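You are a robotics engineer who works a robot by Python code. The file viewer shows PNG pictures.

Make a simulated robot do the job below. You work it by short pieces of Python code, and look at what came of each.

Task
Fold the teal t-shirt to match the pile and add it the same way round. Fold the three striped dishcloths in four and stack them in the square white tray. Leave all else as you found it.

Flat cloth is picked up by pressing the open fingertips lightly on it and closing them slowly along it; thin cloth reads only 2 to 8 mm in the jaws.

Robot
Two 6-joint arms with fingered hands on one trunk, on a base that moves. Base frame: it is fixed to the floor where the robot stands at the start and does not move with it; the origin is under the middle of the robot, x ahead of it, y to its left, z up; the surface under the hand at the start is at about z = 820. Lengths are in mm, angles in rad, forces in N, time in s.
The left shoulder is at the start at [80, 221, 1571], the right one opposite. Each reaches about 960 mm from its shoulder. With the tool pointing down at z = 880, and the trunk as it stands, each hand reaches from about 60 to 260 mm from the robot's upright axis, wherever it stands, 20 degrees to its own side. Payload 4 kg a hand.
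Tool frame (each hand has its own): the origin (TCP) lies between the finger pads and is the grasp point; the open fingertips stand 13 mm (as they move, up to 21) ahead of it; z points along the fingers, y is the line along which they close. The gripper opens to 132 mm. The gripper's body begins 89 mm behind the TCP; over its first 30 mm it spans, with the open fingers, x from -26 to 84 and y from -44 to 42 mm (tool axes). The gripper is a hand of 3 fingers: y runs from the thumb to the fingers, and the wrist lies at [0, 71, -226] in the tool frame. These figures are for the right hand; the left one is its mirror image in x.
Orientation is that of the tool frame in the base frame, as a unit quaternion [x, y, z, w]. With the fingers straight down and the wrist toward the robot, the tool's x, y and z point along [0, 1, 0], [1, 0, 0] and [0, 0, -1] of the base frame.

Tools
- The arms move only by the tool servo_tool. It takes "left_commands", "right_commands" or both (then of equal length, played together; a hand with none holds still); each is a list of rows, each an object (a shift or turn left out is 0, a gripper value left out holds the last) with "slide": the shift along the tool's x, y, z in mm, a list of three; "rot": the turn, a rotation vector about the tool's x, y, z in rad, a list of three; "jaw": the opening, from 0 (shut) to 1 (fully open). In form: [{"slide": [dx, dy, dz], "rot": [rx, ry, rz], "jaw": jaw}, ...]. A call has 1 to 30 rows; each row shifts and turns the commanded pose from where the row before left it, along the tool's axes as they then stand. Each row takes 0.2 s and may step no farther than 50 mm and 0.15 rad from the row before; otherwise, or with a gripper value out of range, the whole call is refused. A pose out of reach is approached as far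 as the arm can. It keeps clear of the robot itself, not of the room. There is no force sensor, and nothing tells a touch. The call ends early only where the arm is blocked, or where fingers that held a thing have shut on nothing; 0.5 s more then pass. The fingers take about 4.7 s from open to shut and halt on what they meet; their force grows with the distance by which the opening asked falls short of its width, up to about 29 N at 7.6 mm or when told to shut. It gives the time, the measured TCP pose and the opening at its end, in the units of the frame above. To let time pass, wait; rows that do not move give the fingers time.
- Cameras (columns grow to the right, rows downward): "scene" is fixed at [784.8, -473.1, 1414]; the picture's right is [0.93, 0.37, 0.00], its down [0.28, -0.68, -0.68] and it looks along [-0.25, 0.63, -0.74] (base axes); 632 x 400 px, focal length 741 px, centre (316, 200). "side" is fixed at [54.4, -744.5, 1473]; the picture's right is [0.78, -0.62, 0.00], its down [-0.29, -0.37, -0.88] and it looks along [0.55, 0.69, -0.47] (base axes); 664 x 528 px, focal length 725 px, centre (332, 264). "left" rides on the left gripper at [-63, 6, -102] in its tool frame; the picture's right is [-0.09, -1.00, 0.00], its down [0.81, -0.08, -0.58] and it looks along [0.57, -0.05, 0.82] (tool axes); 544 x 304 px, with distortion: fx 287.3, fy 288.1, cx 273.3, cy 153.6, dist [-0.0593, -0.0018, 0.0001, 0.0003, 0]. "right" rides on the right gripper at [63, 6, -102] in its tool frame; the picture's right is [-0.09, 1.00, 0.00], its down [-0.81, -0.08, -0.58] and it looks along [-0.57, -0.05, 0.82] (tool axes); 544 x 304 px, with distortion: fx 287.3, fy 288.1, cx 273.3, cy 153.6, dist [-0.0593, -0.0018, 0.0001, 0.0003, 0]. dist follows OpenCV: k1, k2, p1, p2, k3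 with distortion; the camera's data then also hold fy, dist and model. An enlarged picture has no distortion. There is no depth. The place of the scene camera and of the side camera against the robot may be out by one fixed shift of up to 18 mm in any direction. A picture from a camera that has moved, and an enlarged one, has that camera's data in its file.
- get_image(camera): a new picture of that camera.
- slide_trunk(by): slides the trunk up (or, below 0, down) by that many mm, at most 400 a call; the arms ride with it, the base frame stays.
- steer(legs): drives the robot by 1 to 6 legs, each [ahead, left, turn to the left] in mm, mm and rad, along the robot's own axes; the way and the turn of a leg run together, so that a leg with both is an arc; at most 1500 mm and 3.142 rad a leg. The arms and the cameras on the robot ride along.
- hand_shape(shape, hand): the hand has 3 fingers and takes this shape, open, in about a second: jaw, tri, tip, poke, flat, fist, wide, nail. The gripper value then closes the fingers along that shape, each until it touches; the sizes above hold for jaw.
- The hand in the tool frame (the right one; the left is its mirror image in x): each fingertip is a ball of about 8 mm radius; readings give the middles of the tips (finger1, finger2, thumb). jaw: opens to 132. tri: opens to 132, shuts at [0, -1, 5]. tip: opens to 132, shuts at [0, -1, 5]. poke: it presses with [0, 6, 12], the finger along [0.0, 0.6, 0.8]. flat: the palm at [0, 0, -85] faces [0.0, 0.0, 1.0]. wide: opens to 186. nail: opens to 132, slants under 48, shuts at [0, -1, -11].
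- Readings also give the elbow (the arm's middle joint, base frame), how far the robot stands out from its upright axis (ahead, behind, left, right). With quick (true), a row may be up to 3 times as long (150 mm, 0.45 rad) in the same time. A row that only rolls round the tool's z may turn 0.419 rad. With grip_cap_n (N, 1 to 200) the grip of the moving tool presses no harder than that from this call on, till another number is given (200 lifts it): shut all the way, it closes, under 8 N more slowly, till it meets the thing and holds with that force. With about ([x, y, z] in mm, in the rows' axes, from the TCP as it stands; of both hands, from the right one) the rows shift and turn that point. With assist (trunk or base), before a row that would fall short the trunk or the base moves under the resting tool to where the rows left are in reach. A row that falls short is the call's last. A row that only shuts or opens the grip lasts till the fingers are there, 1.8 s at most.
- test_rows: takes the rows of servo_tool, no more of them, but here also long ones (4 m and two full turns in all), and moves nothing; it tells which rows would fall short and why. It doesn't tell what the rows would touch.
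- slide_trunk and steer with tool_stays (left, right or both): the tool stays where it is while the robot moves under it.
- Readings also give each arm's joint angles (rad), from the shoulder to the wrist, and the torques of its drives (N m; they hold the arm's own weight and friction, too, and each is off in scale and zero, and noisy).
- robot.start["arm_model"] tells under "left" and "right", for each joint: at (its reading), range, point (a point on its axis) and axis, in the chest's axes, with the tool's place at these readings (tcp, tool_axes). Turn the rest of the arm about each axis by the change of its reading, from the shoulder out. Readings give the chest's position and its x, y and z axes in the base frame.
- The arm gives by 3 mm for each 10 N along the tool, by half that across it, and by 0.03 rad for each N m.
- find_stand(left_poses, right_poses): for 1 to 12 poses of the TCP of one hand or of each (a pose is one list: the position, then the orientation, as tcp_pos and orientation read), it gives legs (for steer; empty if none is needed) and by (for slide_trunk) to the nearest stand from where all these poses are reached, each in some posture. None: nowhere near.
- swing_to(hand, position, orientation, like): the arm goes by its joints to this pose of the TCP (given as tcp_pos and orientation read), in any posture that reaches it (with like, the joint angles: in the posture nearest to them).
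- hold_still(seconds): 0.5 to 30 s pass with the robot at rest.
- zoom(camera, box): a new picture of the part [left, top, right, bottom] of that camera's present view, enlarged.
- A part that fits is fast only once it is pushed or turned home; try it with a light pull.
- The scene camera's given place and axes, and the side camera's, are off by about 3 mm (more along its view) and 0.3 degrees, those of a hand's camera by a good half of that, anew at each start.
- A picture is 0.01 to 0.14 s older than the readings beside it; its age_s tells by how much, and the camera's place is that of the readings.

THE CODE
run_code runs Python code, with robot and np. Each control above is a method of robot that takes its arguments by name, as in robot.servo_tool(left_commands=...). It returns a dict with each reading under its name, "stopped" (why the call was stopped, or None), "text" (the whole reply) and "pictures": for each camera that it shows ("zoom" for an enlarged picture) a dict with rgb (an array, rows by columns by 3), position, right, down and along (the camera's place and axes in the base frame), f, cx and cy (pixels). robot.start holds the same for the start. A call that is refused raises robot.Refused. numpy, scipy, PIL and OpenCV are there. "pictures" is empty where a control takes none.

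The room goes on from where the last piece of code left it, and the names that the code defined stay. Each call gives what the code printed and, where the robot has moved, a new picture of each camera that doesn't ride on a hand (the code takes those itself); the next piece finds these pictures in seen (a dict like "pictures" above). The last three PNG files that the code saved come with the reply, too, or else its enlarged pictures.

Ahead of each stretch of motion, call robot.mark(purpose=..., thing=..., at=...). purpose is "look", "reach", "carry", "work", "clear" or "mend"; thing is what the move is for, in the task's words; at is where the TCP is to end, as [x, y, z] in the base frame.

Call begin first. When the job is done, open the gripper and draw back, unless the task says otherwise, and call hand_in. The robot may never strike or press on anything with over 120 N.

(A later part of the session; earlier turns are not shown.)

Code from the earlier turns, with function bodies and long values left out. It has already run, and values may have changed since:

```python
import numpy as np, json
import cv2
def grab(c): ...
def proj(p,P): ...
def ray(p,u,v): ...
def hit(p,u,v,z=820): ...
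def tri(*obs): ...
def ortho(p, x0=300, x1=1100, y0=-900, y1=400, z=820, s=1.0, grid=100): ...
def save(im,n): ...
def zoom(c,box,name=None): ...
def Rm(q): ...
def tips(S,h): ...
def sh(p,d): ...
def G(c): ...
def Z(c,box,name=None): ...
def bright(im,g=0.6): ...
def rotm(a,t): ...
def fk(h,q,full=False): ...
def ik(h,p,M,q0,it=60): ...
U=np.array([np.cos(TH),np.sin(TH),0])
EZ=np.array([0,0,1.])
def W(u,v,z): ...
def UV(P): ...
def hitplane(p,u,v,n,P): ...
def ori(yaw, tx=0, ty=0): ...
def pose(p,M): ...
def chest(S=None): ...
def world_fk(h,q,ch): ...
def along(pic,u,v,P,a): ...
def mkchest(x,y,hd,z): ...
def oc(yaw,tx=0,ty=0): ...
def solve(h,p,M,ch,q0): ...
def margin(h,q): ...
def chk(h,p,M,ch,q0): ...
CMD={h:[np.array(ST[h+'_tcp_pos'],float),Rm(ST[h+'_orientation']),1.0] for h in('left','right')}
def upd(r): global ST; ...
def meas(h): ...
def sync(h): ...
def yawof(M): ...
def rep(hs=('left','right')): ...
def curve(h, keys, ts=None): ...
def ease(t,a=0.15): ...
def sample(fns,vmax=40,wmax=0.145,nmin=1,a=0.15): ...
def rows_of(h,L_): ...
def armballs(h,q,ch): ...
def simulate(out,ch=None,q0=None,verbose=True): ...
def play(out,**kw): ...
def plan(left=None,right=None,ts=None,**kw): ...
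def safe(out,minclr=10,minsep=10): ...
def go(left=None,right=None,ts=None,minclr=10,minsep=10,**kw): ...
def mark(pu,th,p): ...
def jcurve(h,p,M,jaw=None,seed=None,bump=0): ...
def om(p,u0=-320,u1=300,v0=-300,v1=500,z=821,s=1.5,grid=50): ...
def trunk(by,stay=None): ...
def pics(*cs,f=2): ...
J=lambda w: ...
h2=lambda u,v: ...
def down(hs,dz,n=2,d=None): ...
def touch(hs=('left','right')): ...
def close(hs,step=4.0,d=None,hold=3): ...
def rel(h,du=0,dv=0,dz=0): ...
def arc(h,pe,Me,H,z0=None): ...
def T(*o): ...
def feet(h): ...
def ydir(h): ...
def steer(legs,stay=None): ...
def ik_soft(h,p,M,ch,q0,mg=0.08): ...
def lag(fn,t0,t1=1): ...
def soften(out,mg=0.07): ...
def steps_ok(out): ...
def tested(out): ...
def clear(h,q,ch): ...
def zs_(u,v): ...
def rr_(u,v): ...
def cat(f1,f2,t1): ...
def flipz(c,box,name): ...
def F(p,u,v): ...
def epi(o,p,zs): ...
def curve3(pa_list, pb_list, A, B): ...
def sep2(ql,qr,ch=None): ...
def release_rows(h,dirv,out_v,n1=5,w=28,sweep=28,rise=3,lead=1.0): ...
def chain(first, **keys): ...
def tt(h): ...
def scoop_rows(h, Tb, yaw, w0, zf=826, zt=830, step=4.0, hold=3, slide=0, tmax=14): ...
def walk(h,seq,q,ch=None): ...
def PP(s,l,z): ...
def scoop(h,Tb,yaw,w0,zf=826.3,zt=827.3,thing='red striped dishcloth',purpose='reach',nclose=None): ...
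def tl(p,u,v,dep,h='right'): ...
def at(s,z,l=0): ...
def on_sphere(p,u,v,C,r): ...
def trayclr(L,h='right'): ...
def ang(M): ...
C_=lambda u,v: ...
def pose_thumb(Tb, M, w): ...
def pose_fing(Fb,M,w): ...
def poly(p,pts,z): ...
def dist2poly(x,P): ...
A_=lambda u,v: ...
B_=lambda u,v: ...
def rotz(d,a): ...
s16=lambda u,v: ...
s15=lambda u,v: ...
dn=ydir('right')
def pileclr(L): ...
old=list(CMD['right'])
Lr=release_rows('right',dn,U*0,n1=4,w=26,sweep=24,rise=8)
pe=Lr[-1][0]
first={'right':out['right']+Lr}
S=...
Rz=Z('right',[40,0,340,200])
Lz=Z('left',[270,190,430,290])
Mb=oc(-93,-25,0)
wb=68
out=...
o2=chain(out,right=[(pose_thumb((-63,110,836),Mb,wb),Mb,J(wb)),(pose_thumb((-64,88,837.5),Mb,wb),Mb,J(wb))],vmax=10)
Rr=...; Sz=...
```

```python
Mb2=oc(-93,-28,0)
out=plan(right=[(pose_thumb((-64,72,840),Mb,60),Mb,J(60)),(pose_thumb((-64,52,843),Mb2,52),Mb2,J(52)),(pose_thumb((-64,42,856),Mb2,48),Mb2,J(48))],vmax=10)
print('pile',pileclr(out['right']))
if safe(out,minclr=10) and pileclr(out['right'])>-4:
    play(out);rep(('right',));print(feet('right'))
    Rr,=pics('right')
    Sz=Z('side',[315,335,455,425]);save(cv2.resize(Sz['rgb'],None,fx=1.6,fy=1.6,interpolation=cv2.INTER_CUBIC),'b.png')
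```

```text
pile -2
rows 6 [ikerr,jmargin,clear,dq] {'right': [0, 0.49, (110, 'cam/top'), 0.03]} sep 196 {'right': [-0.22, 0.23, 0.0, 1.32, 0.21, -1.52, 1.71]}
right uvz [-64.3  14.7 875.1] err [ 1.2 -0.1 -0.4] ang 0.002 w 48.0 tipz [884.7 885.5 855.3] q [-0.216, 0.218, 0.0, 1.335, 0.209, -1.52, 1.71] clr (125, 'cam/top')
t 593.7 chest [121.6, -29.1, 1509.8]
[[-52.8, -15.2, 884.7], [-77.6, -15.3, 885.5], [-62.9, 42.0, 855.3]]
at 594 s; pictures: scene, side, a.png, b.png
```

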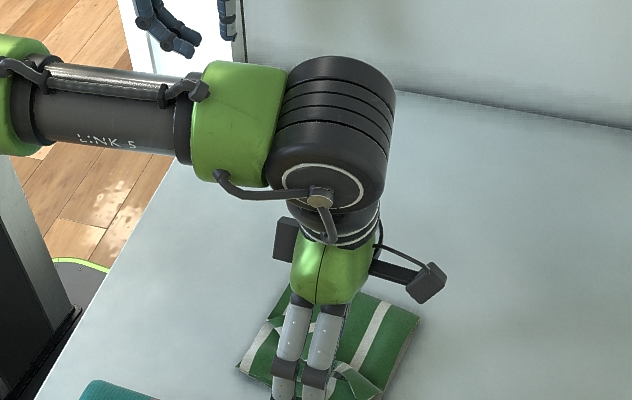

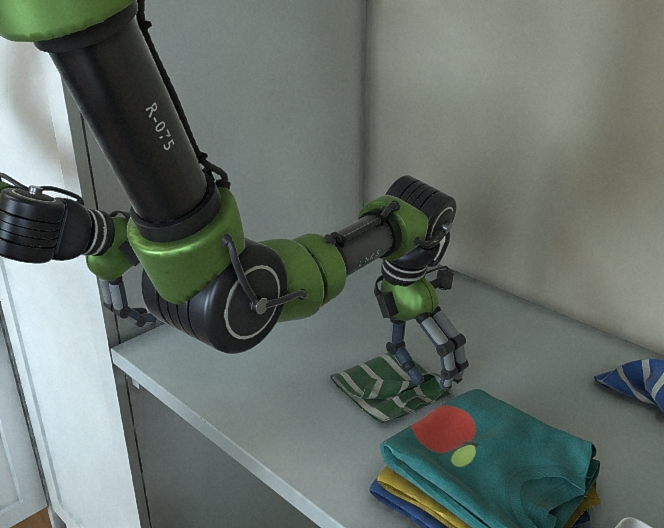

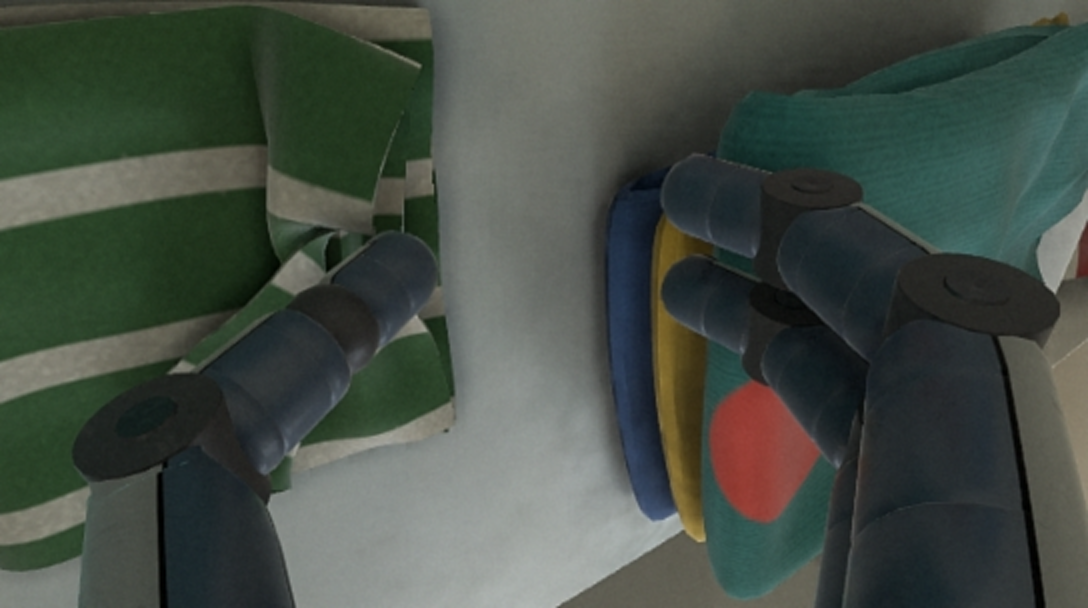

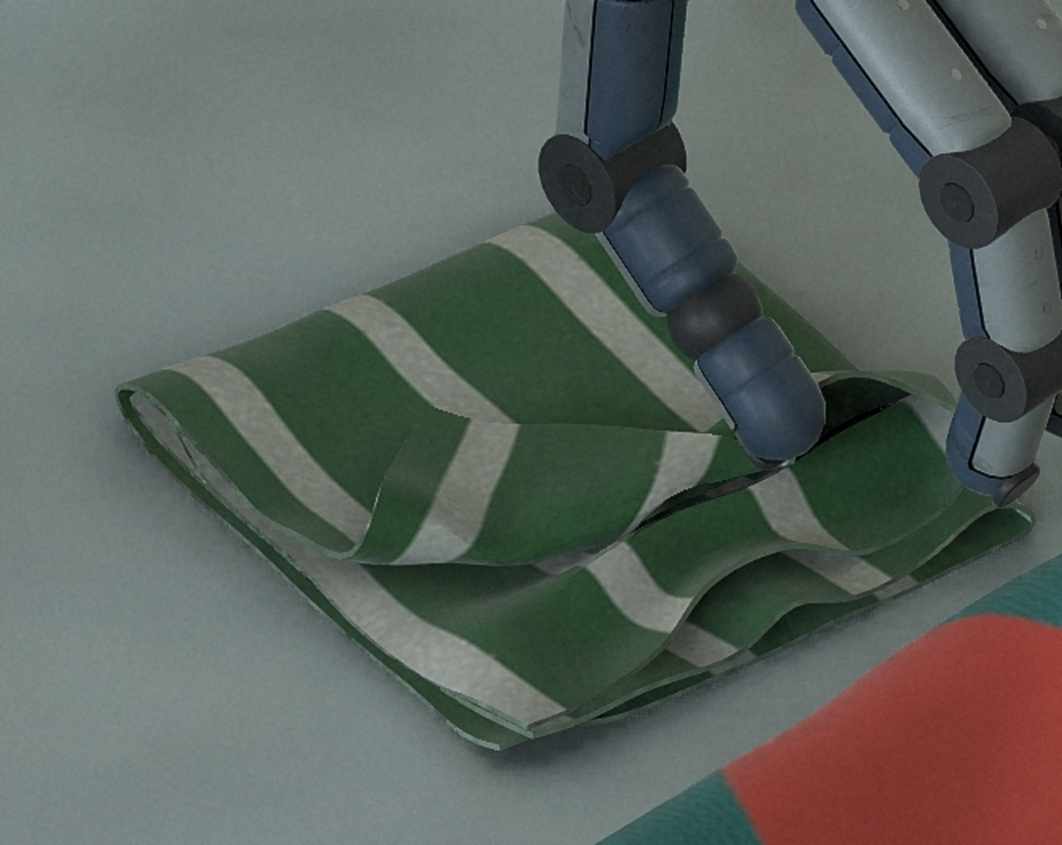

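```python
s16=lambda u,v:(Sz,u/1.6-.2,v/1.6-.2)
Lz=Z('left',[270,195,430,295]);save(cv2.resize(Lz['rgb'][::-1,::-1],None,fx=2,fy=2,interpolation=cv2.INTER_CUBIC),'a.png')
Cz=Z('scene',[220,270,430,400]);save(cv2.resize(Cz['rgb'],None,fx=2,fy=2,interpolation=cv2.INTER_CUBIC),'b.png')
Rz=Z('right',[60,60,260,260]);save(cv2.resize(Rz['rgb'],None,fx=2,fy=2,interpolation=cv2.INTER_CUBIC),'c.png')
```

```text
at 594 s; pictures: a.png, b.png, c.png
```

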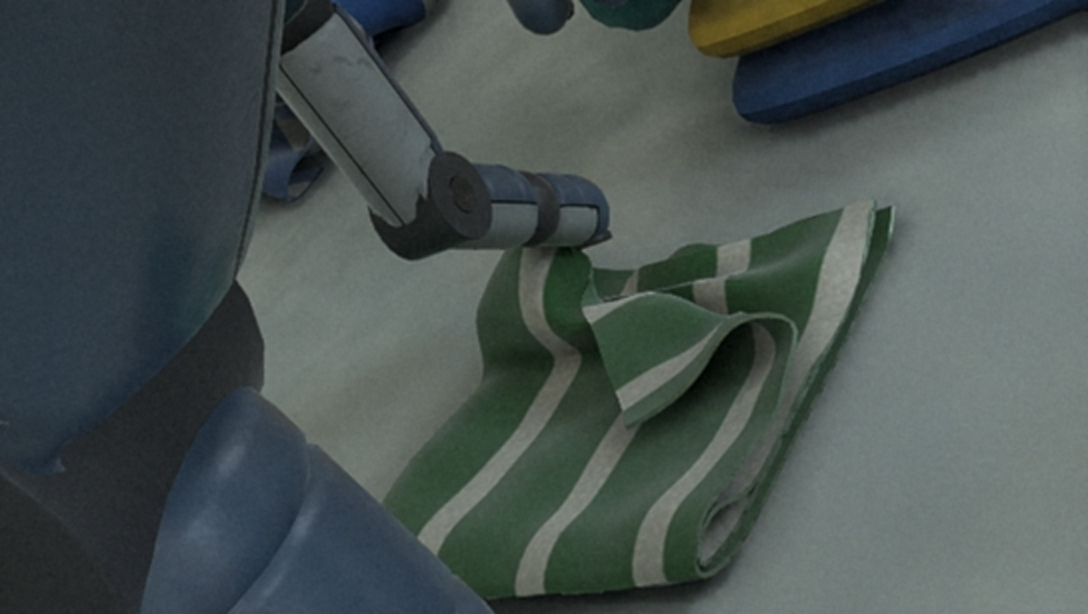

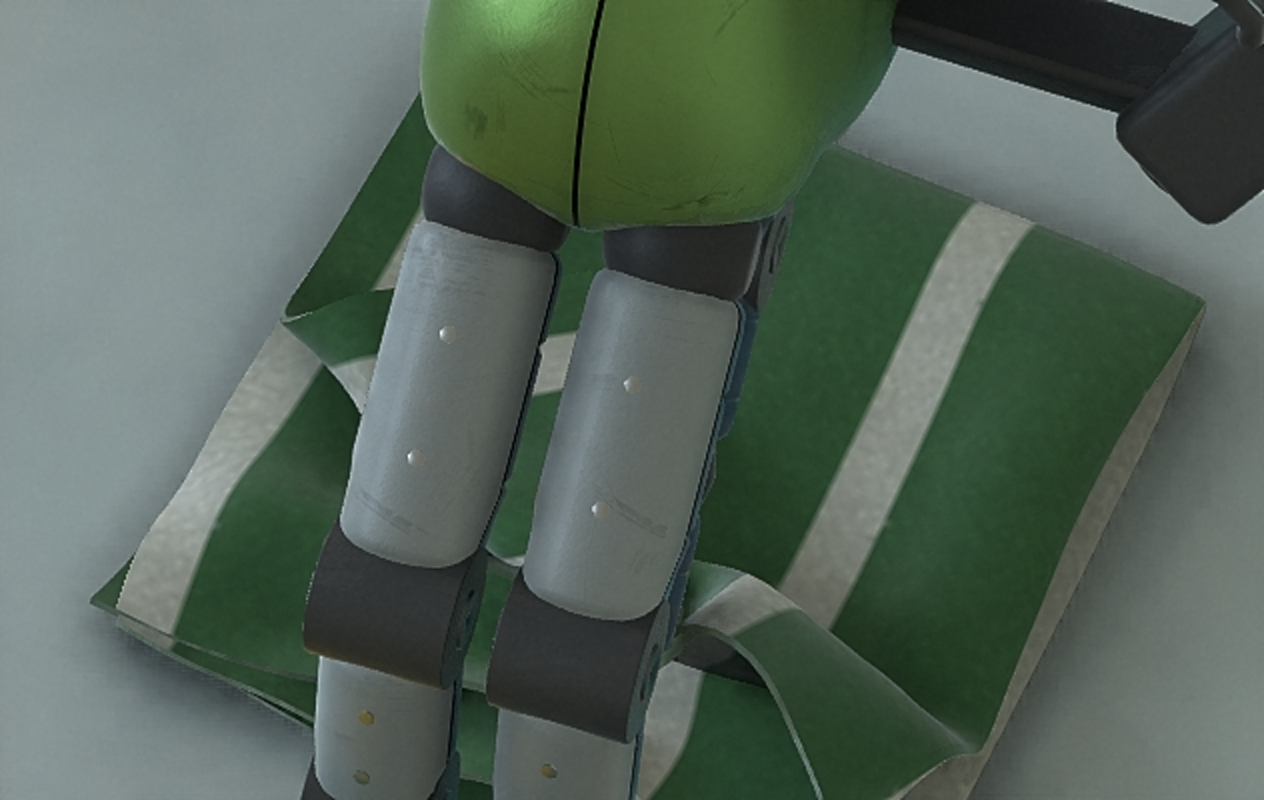

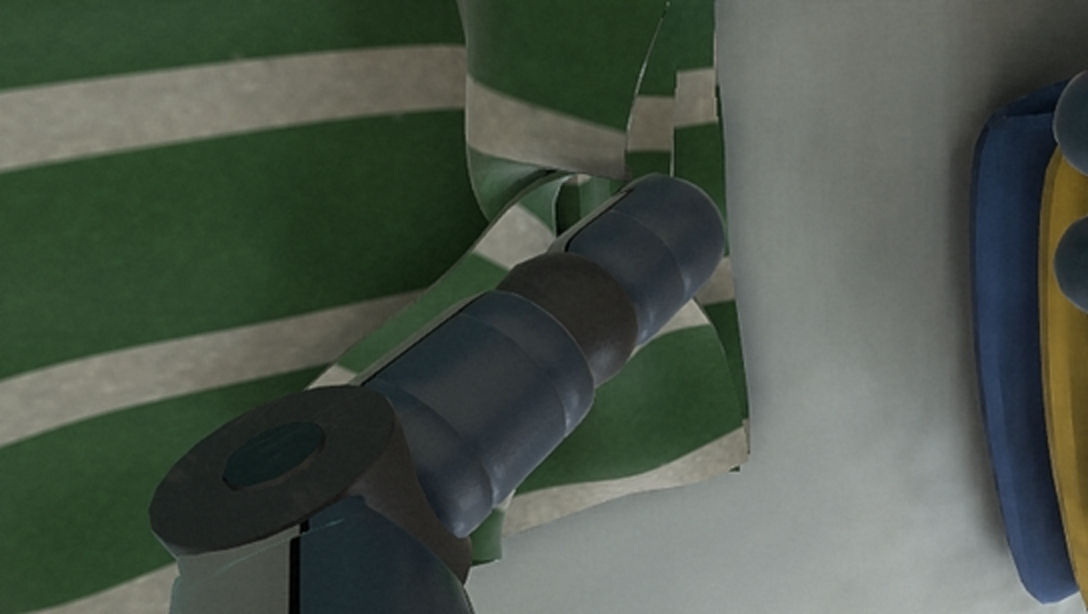

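```python
tip,e=T(F(Lz,627,428),s16(432,404));print(tip,e)
print(T(F(Lz,584,312),s16(690,432)),T(F(Lz,797,335),s16(355,555)),T(F(Lz,894,208),s16(499,748)))
hd=np.radians(-122);dd=np.array([np.cos(hd),np.sin(hd)]);T0=tip[:2]-dd*13
Mb=oc(-122,-22,0);wb=52
P=lambda s,z,M_=Mb:pose_thumb((*(T0+dd*s),z),M_,wb)
mark('mend','green striped dishcloth',P(80,846))
out=plan(right=[(pose_thumb((-72,80,872),oc(-106,-25,0),wb),oc(-106,-25,0),J(wb)),(P(-2,862),Mb,J(wb)),(P(0,840),Mb,J(wb))],vmax=15)
o2=chain(out,right=[(P(30,841),Mb,J(wb)),(P(62,841),Mb,J(wb)),(P(84,843),Mb,J(wb))],vmax=11)
print('pile',pileclr(o2['right']),UV(P(84,843)))
if max(e)<4 and safe(o2,minclr=10) and pileclr(o2['right'])>-4:
    play(o2);rep(('right',));print(feet('right'))
    Rr,=pics('right')
    Sz=Z('side',[315,335,455,425]);save(cv2.resize(Sz['rgb'],None,fx=1.6,fy=1.6,interpolation=cv2.INTER_CUBIC),'b.png')
```

```text
[-83.1 109.2 833.8] [1.2, 1.2]
(array([-60.5,  63.2, 840.4]), [0.3, 0.3]) (array([-126.6,   89.9,  832. ]), [1.6, 1.6]) (array([-142.4,   39.8,  826.3]), [0.6, 0.6])
pile -9 [-137.    22.9  860.3]
rows 21 [ikerr,jmargin,clear,dq] {'right': [0, 0.49, (109, 'cam/top'), 0.08]} sep 187 {'right': [-0.18, 0.05, 0.0, 1.51, 0.26, -1.38, 2.16]}
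at 594 s; pictures: none, as the robot has not moved
```

```python
Mb=oc(-122,-30,0);wb=48
P=lambda s,z,M_=Mb:pose_thumb((*(T0+dd*s),z),M_,wb)
out=plan(right=[(pose_thumb((-70,82,870),oc(-106,-29,0),wb),oc(-106,-29,0),J(wb)),(P(-2,858),Mb,J(wb)),(P(0,837.5),Mb,J(wb))],vmax=15)
o2=chain(out,right=[(P(25,838.5),Mb,J(wb)),(P(55,842),Mb,J(wb)),(P(82,843),Mb,J(wb))],vmax=11)
print([pileclr([r_]) for r_ in o2['right']])
if safe(o2,minclr=10) and pileclr(o2['right'])>-4:
    play(o2);rep(('right',));print(feet('right'))
    Rr,=pics('right')
    Sz=Z('side',[315,335,455,425]);save(cv2.resize(Sz['rgb'],None,fx=1.6,fy=1.6,interpolation=cv2.INTER_CUBIC),'b.png')
```

```text
[12, 20, 29, 38, 47, 58, 67, 71, 67, 65, 62, 53, 44, 35, 27, 18, 10, 3, 1]
rows 19 [ikerr,jmargin,clear,dq] {'right': [0, 0.49, (104, 'cam/top'), 0.1]} sep 178 {'right': [-0.26, 0.11, 0.0, 1.43, 0.14, -1.43, 2.25]}
right uvz [-132.5   28.8  863. ] err [ 1.1  0.5 -0.4] ang 0.006 w 48.0 tipz [873.6 874.3 842.3] q [-0.262, 0.105, 0.0, 1.442, 0.134, -1.428, 2.257] clr (112, 'cam/top')
t 598.1 chest [121.2, -29.2, 1509.8]
[[-136.8, -2.7, 873.6], [-158.5, 9.2, 874.3], [-118.4, 51.4, 842.3]]
at 598 s; pictures: scene, side, a.png, b.png
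```

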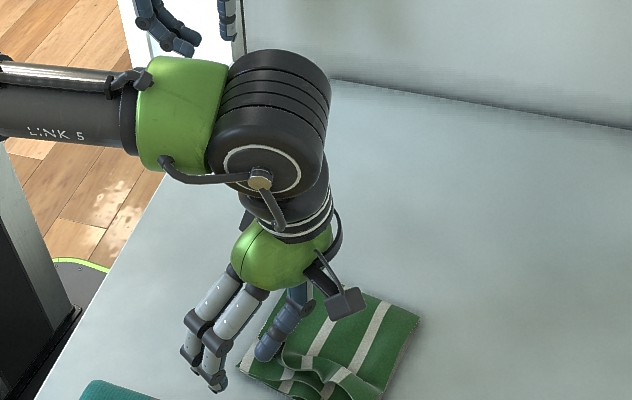

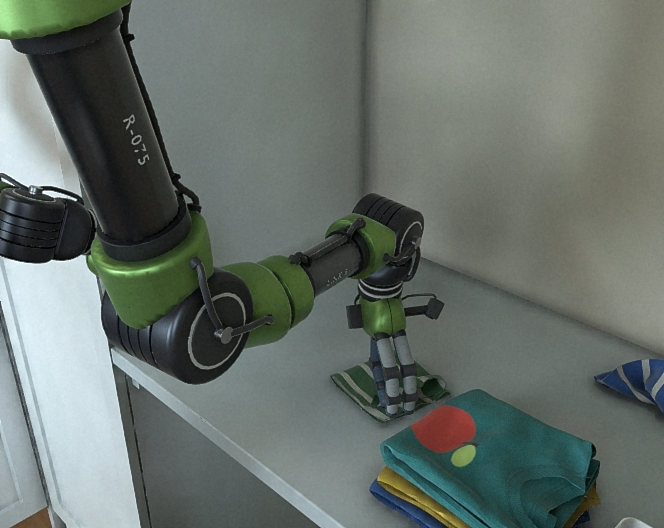

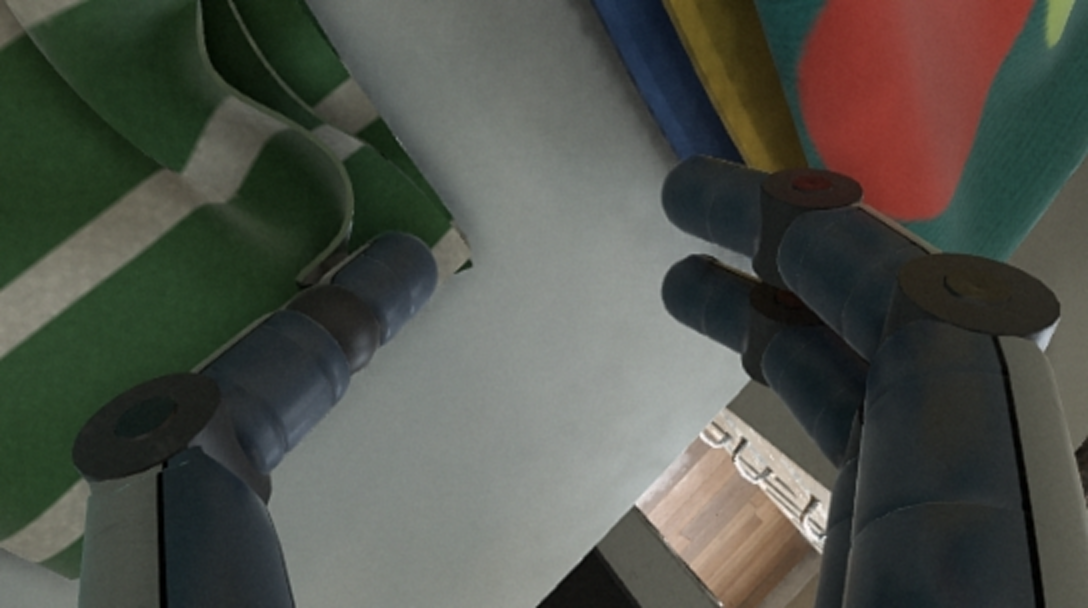

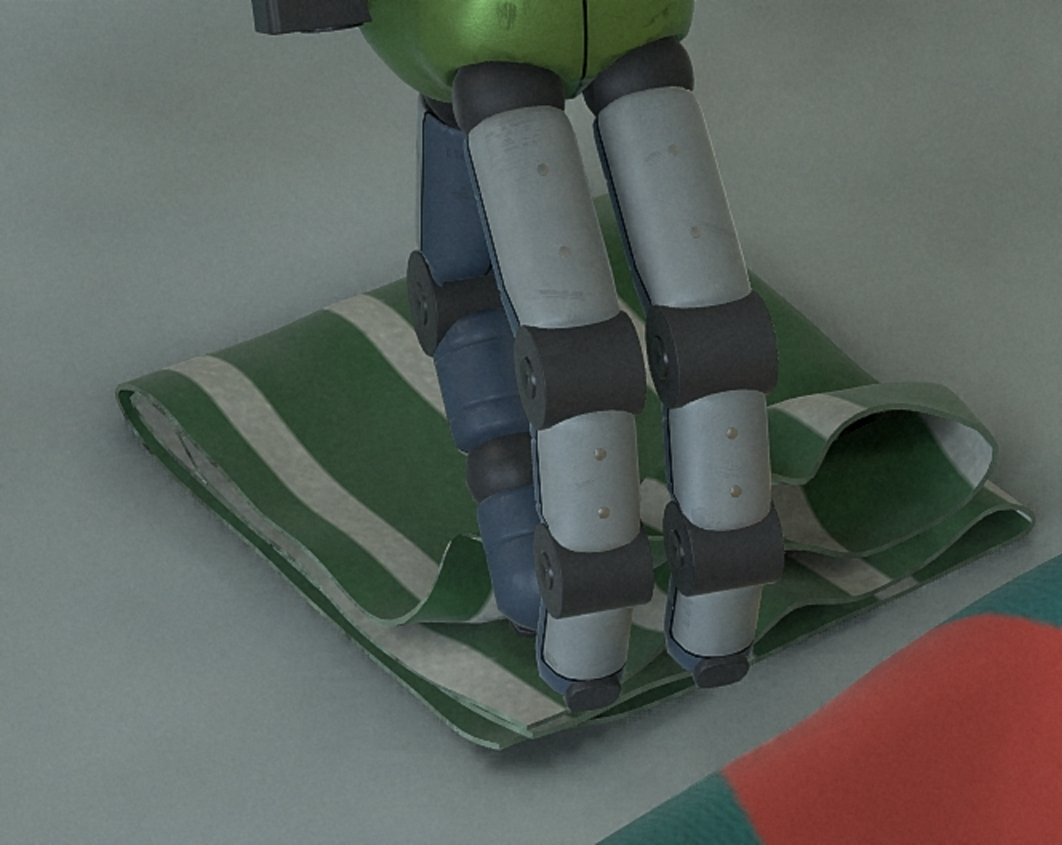

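```python
rep()
```

```text
left uvz [-274.8  354.4  944.6] err [ 0.3 -0.5 -0.4] ang 0.001 w 32.1 tipz [930.4 929.1 951.2] q [-1.143, -0.738, 0.0, 2.162, -1.161, -1.264, -1.548] clr (35, 'cam/left')
right uvz [-132.5   28.8  863. ] err [ 1.1  0.5 -0.4] ang 0.006 w 48.0 tipz [873.6 874.3 842.3] q [-0.262, 0.105, 0.0, 1.442, 0.134, -1.428, 2.257] clr (112, 'cam/top')
t 598.1 chest [121.2, -29.2, 1509.8]
at 598 s; pictures: none, as the robot has not moved
```

```python
pr=flipz('right',[100,0,444,304],'a.png') if False else None
pr=G('right');save(cv2.resize(pr['rgb'][::-1,::-1],None,fx=2.4,fy=2.4,interpolation=cv2.INTER_CUBIC),'a.png')
sc=G('scene');sd=G('side')
for p in (sc,sd): print(proj(p,W(-70,100,830)))
c=proj(sc,W(-70,100,830));z1=Z('scene',[max(0,int(c[0])-90),max(0,int(c[1])-60),int(c[0])+90,int(c[1])+60]);save(cv2.resize(z1['rgb'],None,fx=1.6,fy=1.6,interpolation=cv2.INTER_CUBIC),'b.png')
c=proj(sd,W(-70,100,830));z2=Z('side',[int(c[0])-70,int(c[1])-50,int(c[0])+70,int(c[1])+50]);save(cv2.resize(z2['rgb'],None,fx=1.6,fy=1.6,interpolation=cv2.INTER_CUBIC),'c.png')
print(z1['rgb'].shape,z2['rgb'].shape,pr['rgb'].shape)
```

```text
[328.34005082 324.42705093]
[381.9933193  379.24403035]
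(400, 632, 3) (528, 664, 3) (304, 544, 3)
at 598 s; pictures: a.png, b.png, c.png
```

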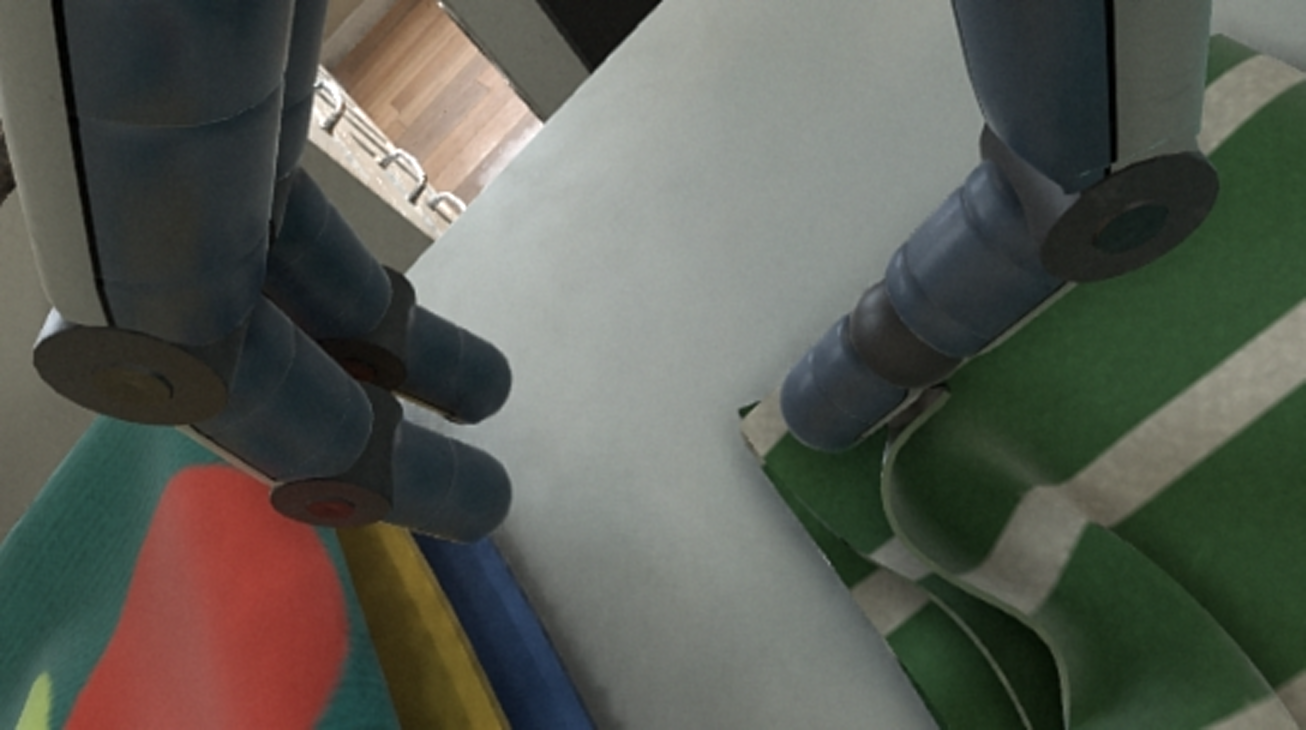

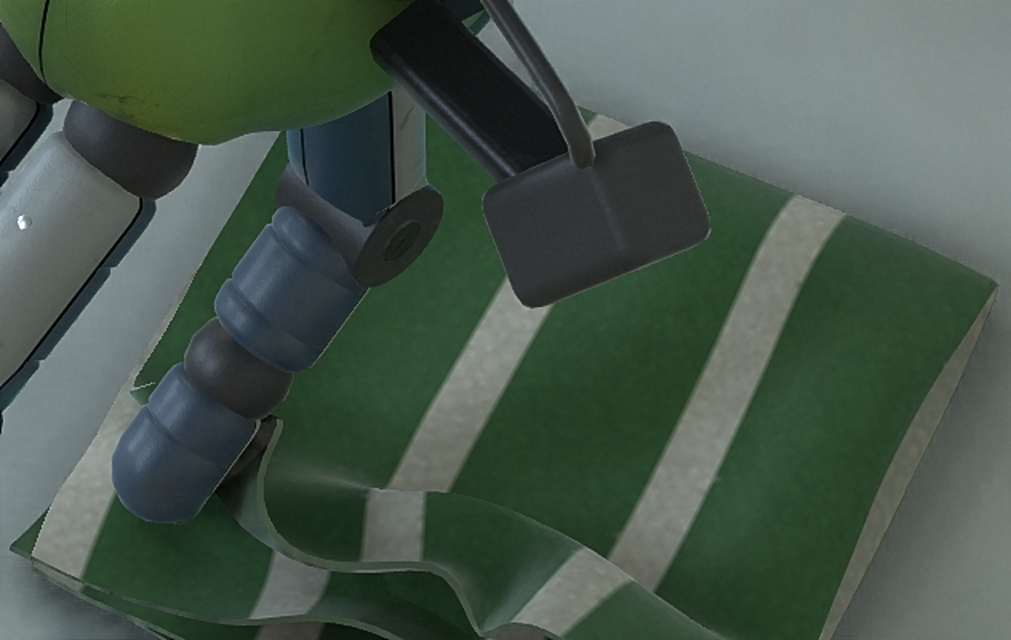

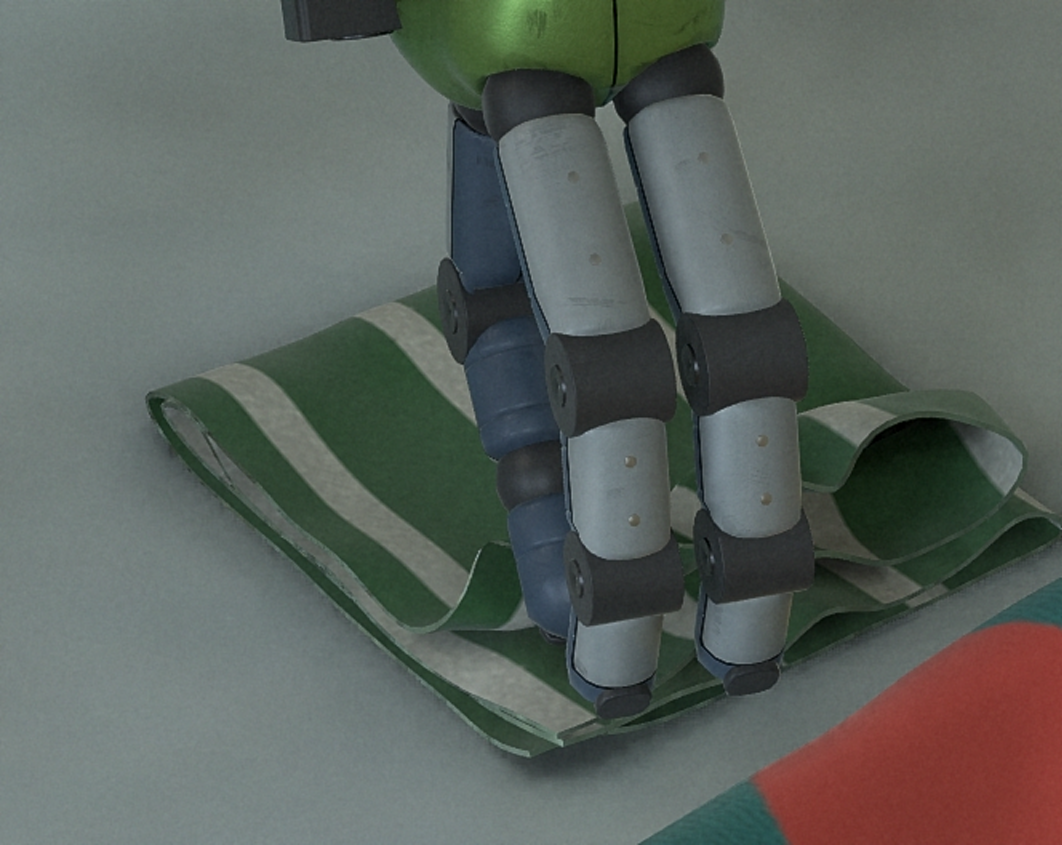

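```python
M=oc(-122,0,0)
tgt=W(-116,60,885)
mark('mend','green striped dishcloth',tgt)
out=plan(right=[(rel('right',0,2,22),oc(-122,-22,0),J(44)),(tgt,M,J(44))],vmax=20)
print(pileclr(out['right']))
print([UV(p+M_@np.array([0,-(j*132/2+9),4.5])).round().tolist() for p,M_,j in out['right']])
if safe(out): play(out)
rep(('right',))
pr=G('right');save(cv2.resize(pr['rgb'][::-1,::-1],None,fx=2.4,fy=2.4,interpolation=cv2.INTER_CUBIC),'a.png')
c=proj(sc,W(-80,75,835));z1=Z('scene',[int(c[0])-80,int(c[1])-50,int(c[0])+80,int(c[1])+50]);save(cv2.resize(z1['rgb'],None,fx=2,fy=2,interpolation=cv2.INTER_CUBIC),'b.png')
c=proj(sd,W(-80,80,835));z2=Z('side',[int(c[0])-55,int(c[1])-44,int(c[0])+55,int(c[1])+44]);save(cv2.resize(z2['rgb'],None,fx=2,fy=2,interpolation=cv2.INTER_CUBIC),'c.png')
```

```text
11
[[-120.0, 51.0, 862.0], [-118.0, 56.0, 871.0], [-113.0, 65.0, 875.0], [-106.0, 77.0, 878.0], [-100.0, 86.0, 880.0]]
rows 5 [ikerr,jmargin,clear,dq] {'right': [0, 0.56, (129, 'cam/top'), 0.12]} sep 202 {'right': [-0.08, -0.03, 0.0, 1.64, 0.62, -1.28, 2.01]}
right uvz [-114.4   60.   884.8] err [ 1.5  0.2 -0.2] ang 0.002 w 43.6 tipz [878.7 880.3 880.6] q [-0.084, -0.033, 0.0, 1.648, 0.621, -1.281, 2.009] clr (144, 'cam/top')
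t 599.6 chest [120.9, -29.3, 1509.8]
at 600 s; pictures: scene, side, a.png, b.png, c.png
```

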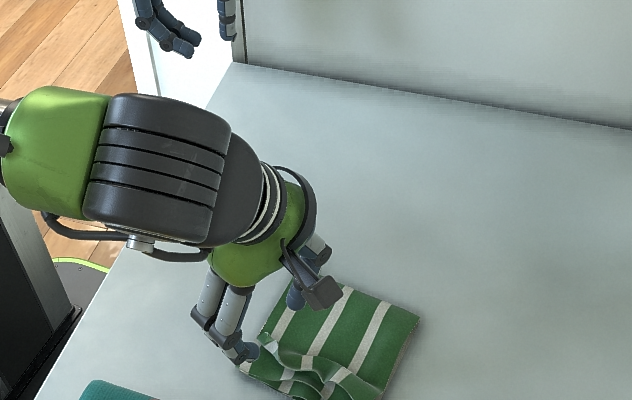

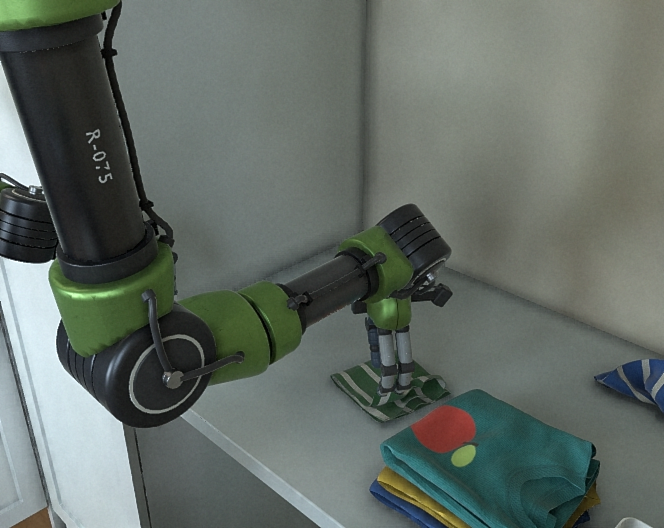

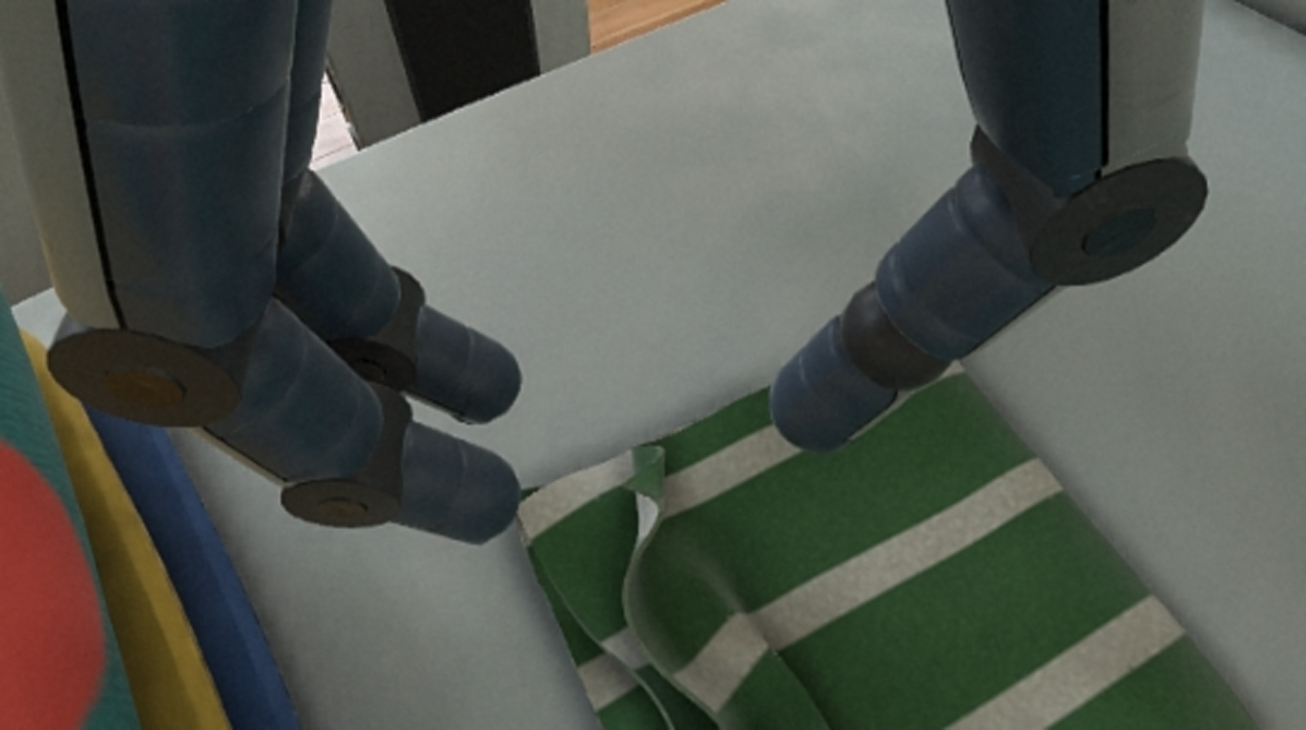

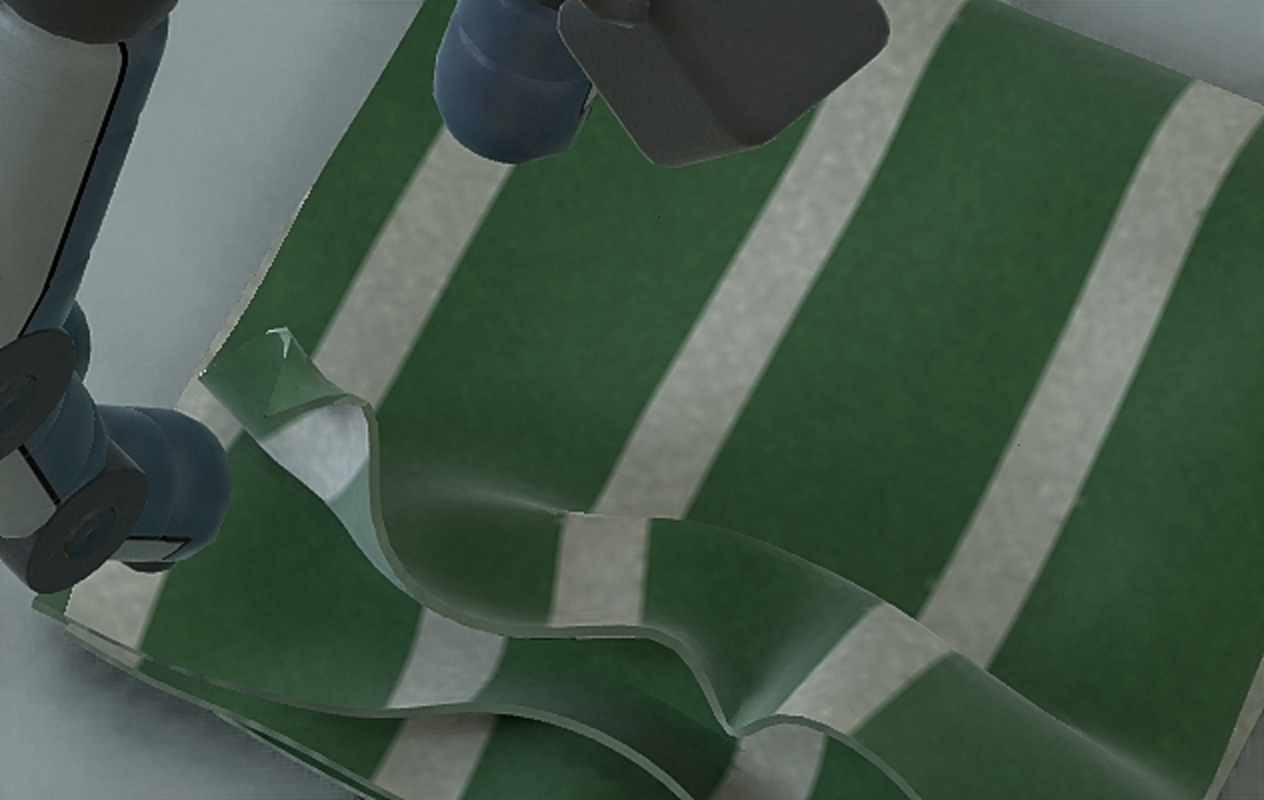

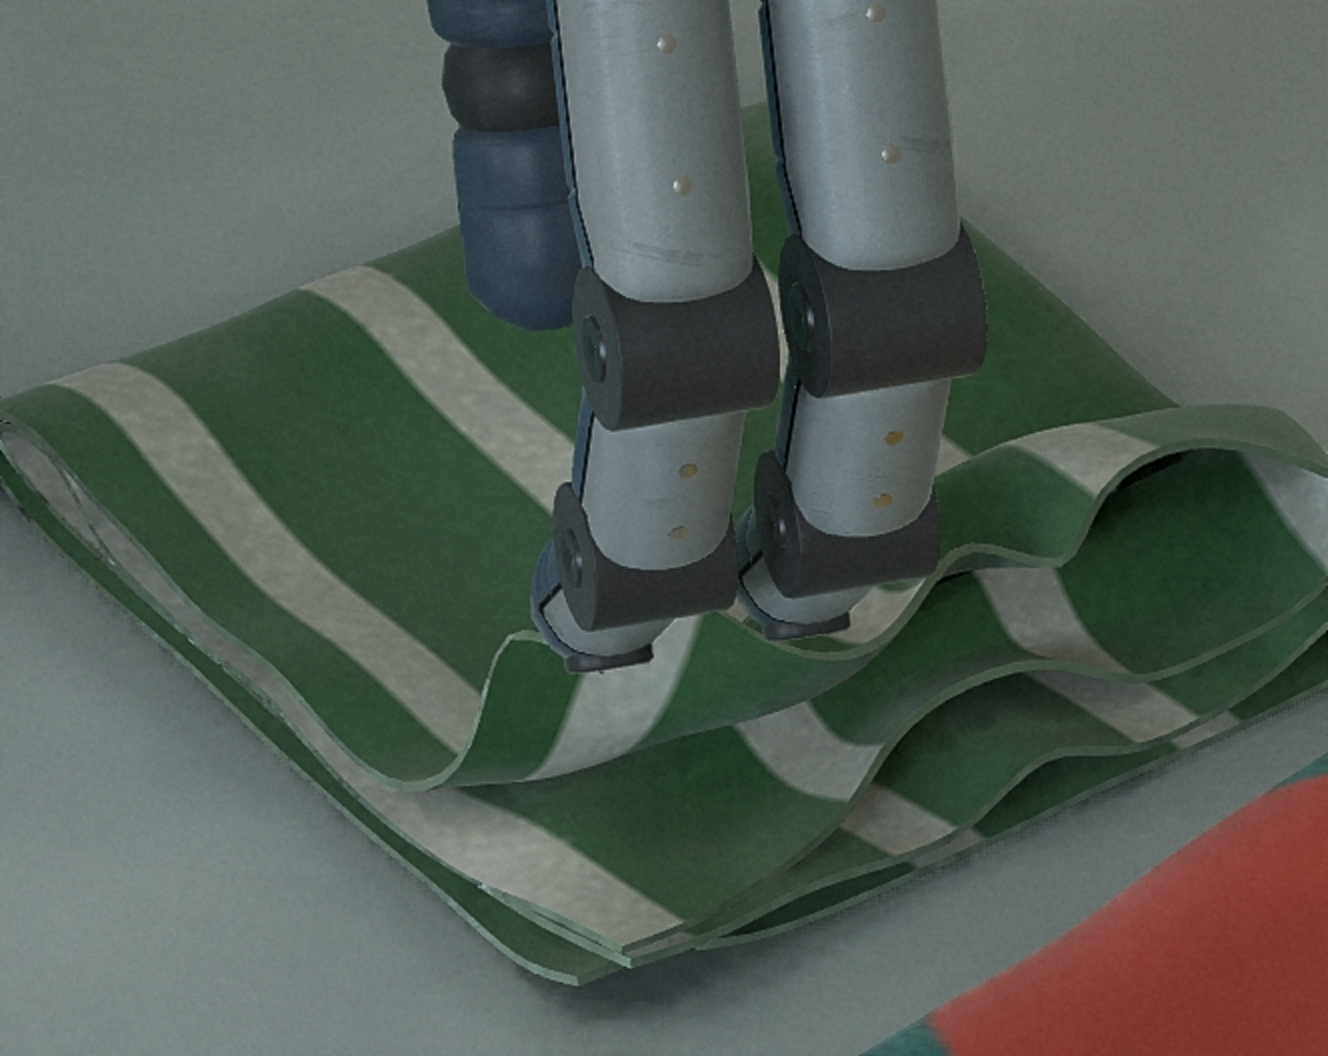

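```python
A=lambda u,v:(pr,543-((u+.5)/2.4-.5),303-((v+.5)/2.4-.5))
B=lambda u,v:(z1,)+h2(u,v)
C=lambda u,v:(z2,)+h2(u,v)
print('near top',T(A(660,447),B(282,330),C(510,636)))
print('corner',T(A(624,485),B(268,415)))
print('band edge',T(A(658,503),B(360,402)))
print('base near',T(B(203,372),C(425,790)))
print('valley',T(B(450,615),C(840,655)),T(A(632,615),B(450,615)))
print('band2 edge',T(A(680,678),B(550,628)))
print('lower corner',T(B(66,620),C(625,948)),T(B(33,603),C(578,982)))
print('kink',T(B(733,733),C(1062,562)))
print(feet('right'))
```

```text
near top (array([-120.2,   68.6,  847.1]), [0.7, 1.7, 1.2])
corner (array([-118.2,   56.7,  846. ]), [0.6, 0.6])
band edge (array([-108.2,   58.7,  850.4]), [1.1, 1.1])
base near (array([-131.2,   71.3,  829. ]), [1.4, 1.4])
valley (array([-91.7,  41.6, 842.4]), [2.1, 2.1]) (array([-94.5,  42.6, 837. ]), [2.3, 2.3])
band2 edge (array([-80.8,  43.1, 837.8]), [0.0, 0.0])
lower corner (array([-136.1,   36.3,  829. ]), [1.5, 1.5]) (array([-141.2,   38.8,  825.8]), [1.3, 1.3])
kink (array([-57.8,  35.9, 840.8]), [1.6, 1.6])
[[-120.0, 27.6, 878.7], [-140.7, 40.9, 880.3], [-97.1, 86.6, 880.6]]
at 600 s; pictures: none, as the robot has not moved
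```

```python
print(T(B(140,668),C(688,922)),T(B(388,712),C(848,798)),T(B(470,706),C(882,746)))
print('under band2',T(B(420,608),C(745,722)))
yaw=-128
M=oc(yaw,0,0)
P=W(-116,62,845.5)
for w in (34,20,10):
    print(w,[UV(P+M@np.array(c)).tolist() for c in ([12,w/2+8,5],[-12,w/2+8,5],[0,-w/2-9,4.5])])
```

```text
(array([-126.6,   34.2,  827.7]), [2.2, 2.2]) (array([-97.5,  35. , 828.7]), [1.7, 1.7]) (array([-88.6,  37.5, 830. ]), [1.7, 1.7])
under band2 (array([-97.8,  49.1, 830.8]), [3.2, 3.2])
34 [[-121.9, 34.9, 840.5], [-140.8, 49.7, 840.5], [-100.0, 82.5, 841.0]]
20 [[-117.6, 40.4, 840.5], [-136.5, 55.2, 840.5], [-104.3, 77.0, 841.0]]
10 [[-114.5, 44.4, 840.5], [-133.5, 59.1, 840.5], [-107.4, 73.0, 841.0]]
at 600 s; pictures: none, as the robot has not moved
```

```python
P=W(-116,62,844.3)
mark('mend','green striped dishcloth',P)
out=plan(right=[(P+EZ*18,M,J(34)),(P,M,J(34))],vmax=16)
out['right']+= [(P,M,J(w)) for w in (28,21,14,0,0,0)]
print(pileclr(out['right']))
if safe(out): play(out)
rep(('right',))
def look3(Pt,hb=55,f=2,hand='right'):
    global pr,z1,z2
    pr=G(hand)
    im=pr['rgb'][::-1,::-1] if hand=='right' else pr['rgb']
    save(cv2.resize(im,None,fx=2.4,fy=2.4,interpolation=cv2.INTER_CUBIC),'a.png')
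    def box(p,hw,hh):
        H,Wd=p['rgb'].shape[:2];c=proj(p,Pt);x=int(np.clip(c[0],hw,Wd-hw));y=int(np.clip(c[1],hh,H-hh));return [x-hw,y-hh,x+hw,y+hh]
    z1=Z('scene',box(sc,int(hb*1.45),int(hb*.92)));save(cv2.resize(z1['rgb'],None,fx=f,fy=f,interpolation=cv2.INTER_CUBIC),'b.png')
    z2=Z('side',box(sd,hb,int(hb*.8)));save(cv2.resize(z2['rgb'],None,fx=f,fy=f,interpolation=cv2.INTER_CUBIC),'c.png')
A=lambda u,v:(pr,543-((u+.5)/2.4-.5),303-((v+.5)/2.4-.5))
B=lambda u,v:(z1,)+h2(u,v)
C=lambda u,v:(z2,)+h2(u,v)
look3(W(-85,75,835))
```

```text
17
rows 9 [ikerr,jmargin,clear,dq] {'right': [0, 0.79, (101, 'cam/top'), 0.07]} sep 214 {'right': [-0.1, -0.03, 0.0, 1.52, 0.61, -1.11, 2.04]}
right uvz [-115.1   62.2  843.8] err [ 0.9  0.3 -0.5] ang 0.003 w 0.0 tipz [838.  837.6 839.9] q [-0.099, -0.04, 0.0, 1.534, 0.614, -1.11, 2.04] clr (103, 'cam/top')
t 603.8 chest [121.0, -29.3, 1509.8]
at 605 s; pictures: scene, side, a.png, b.png, c.png
```

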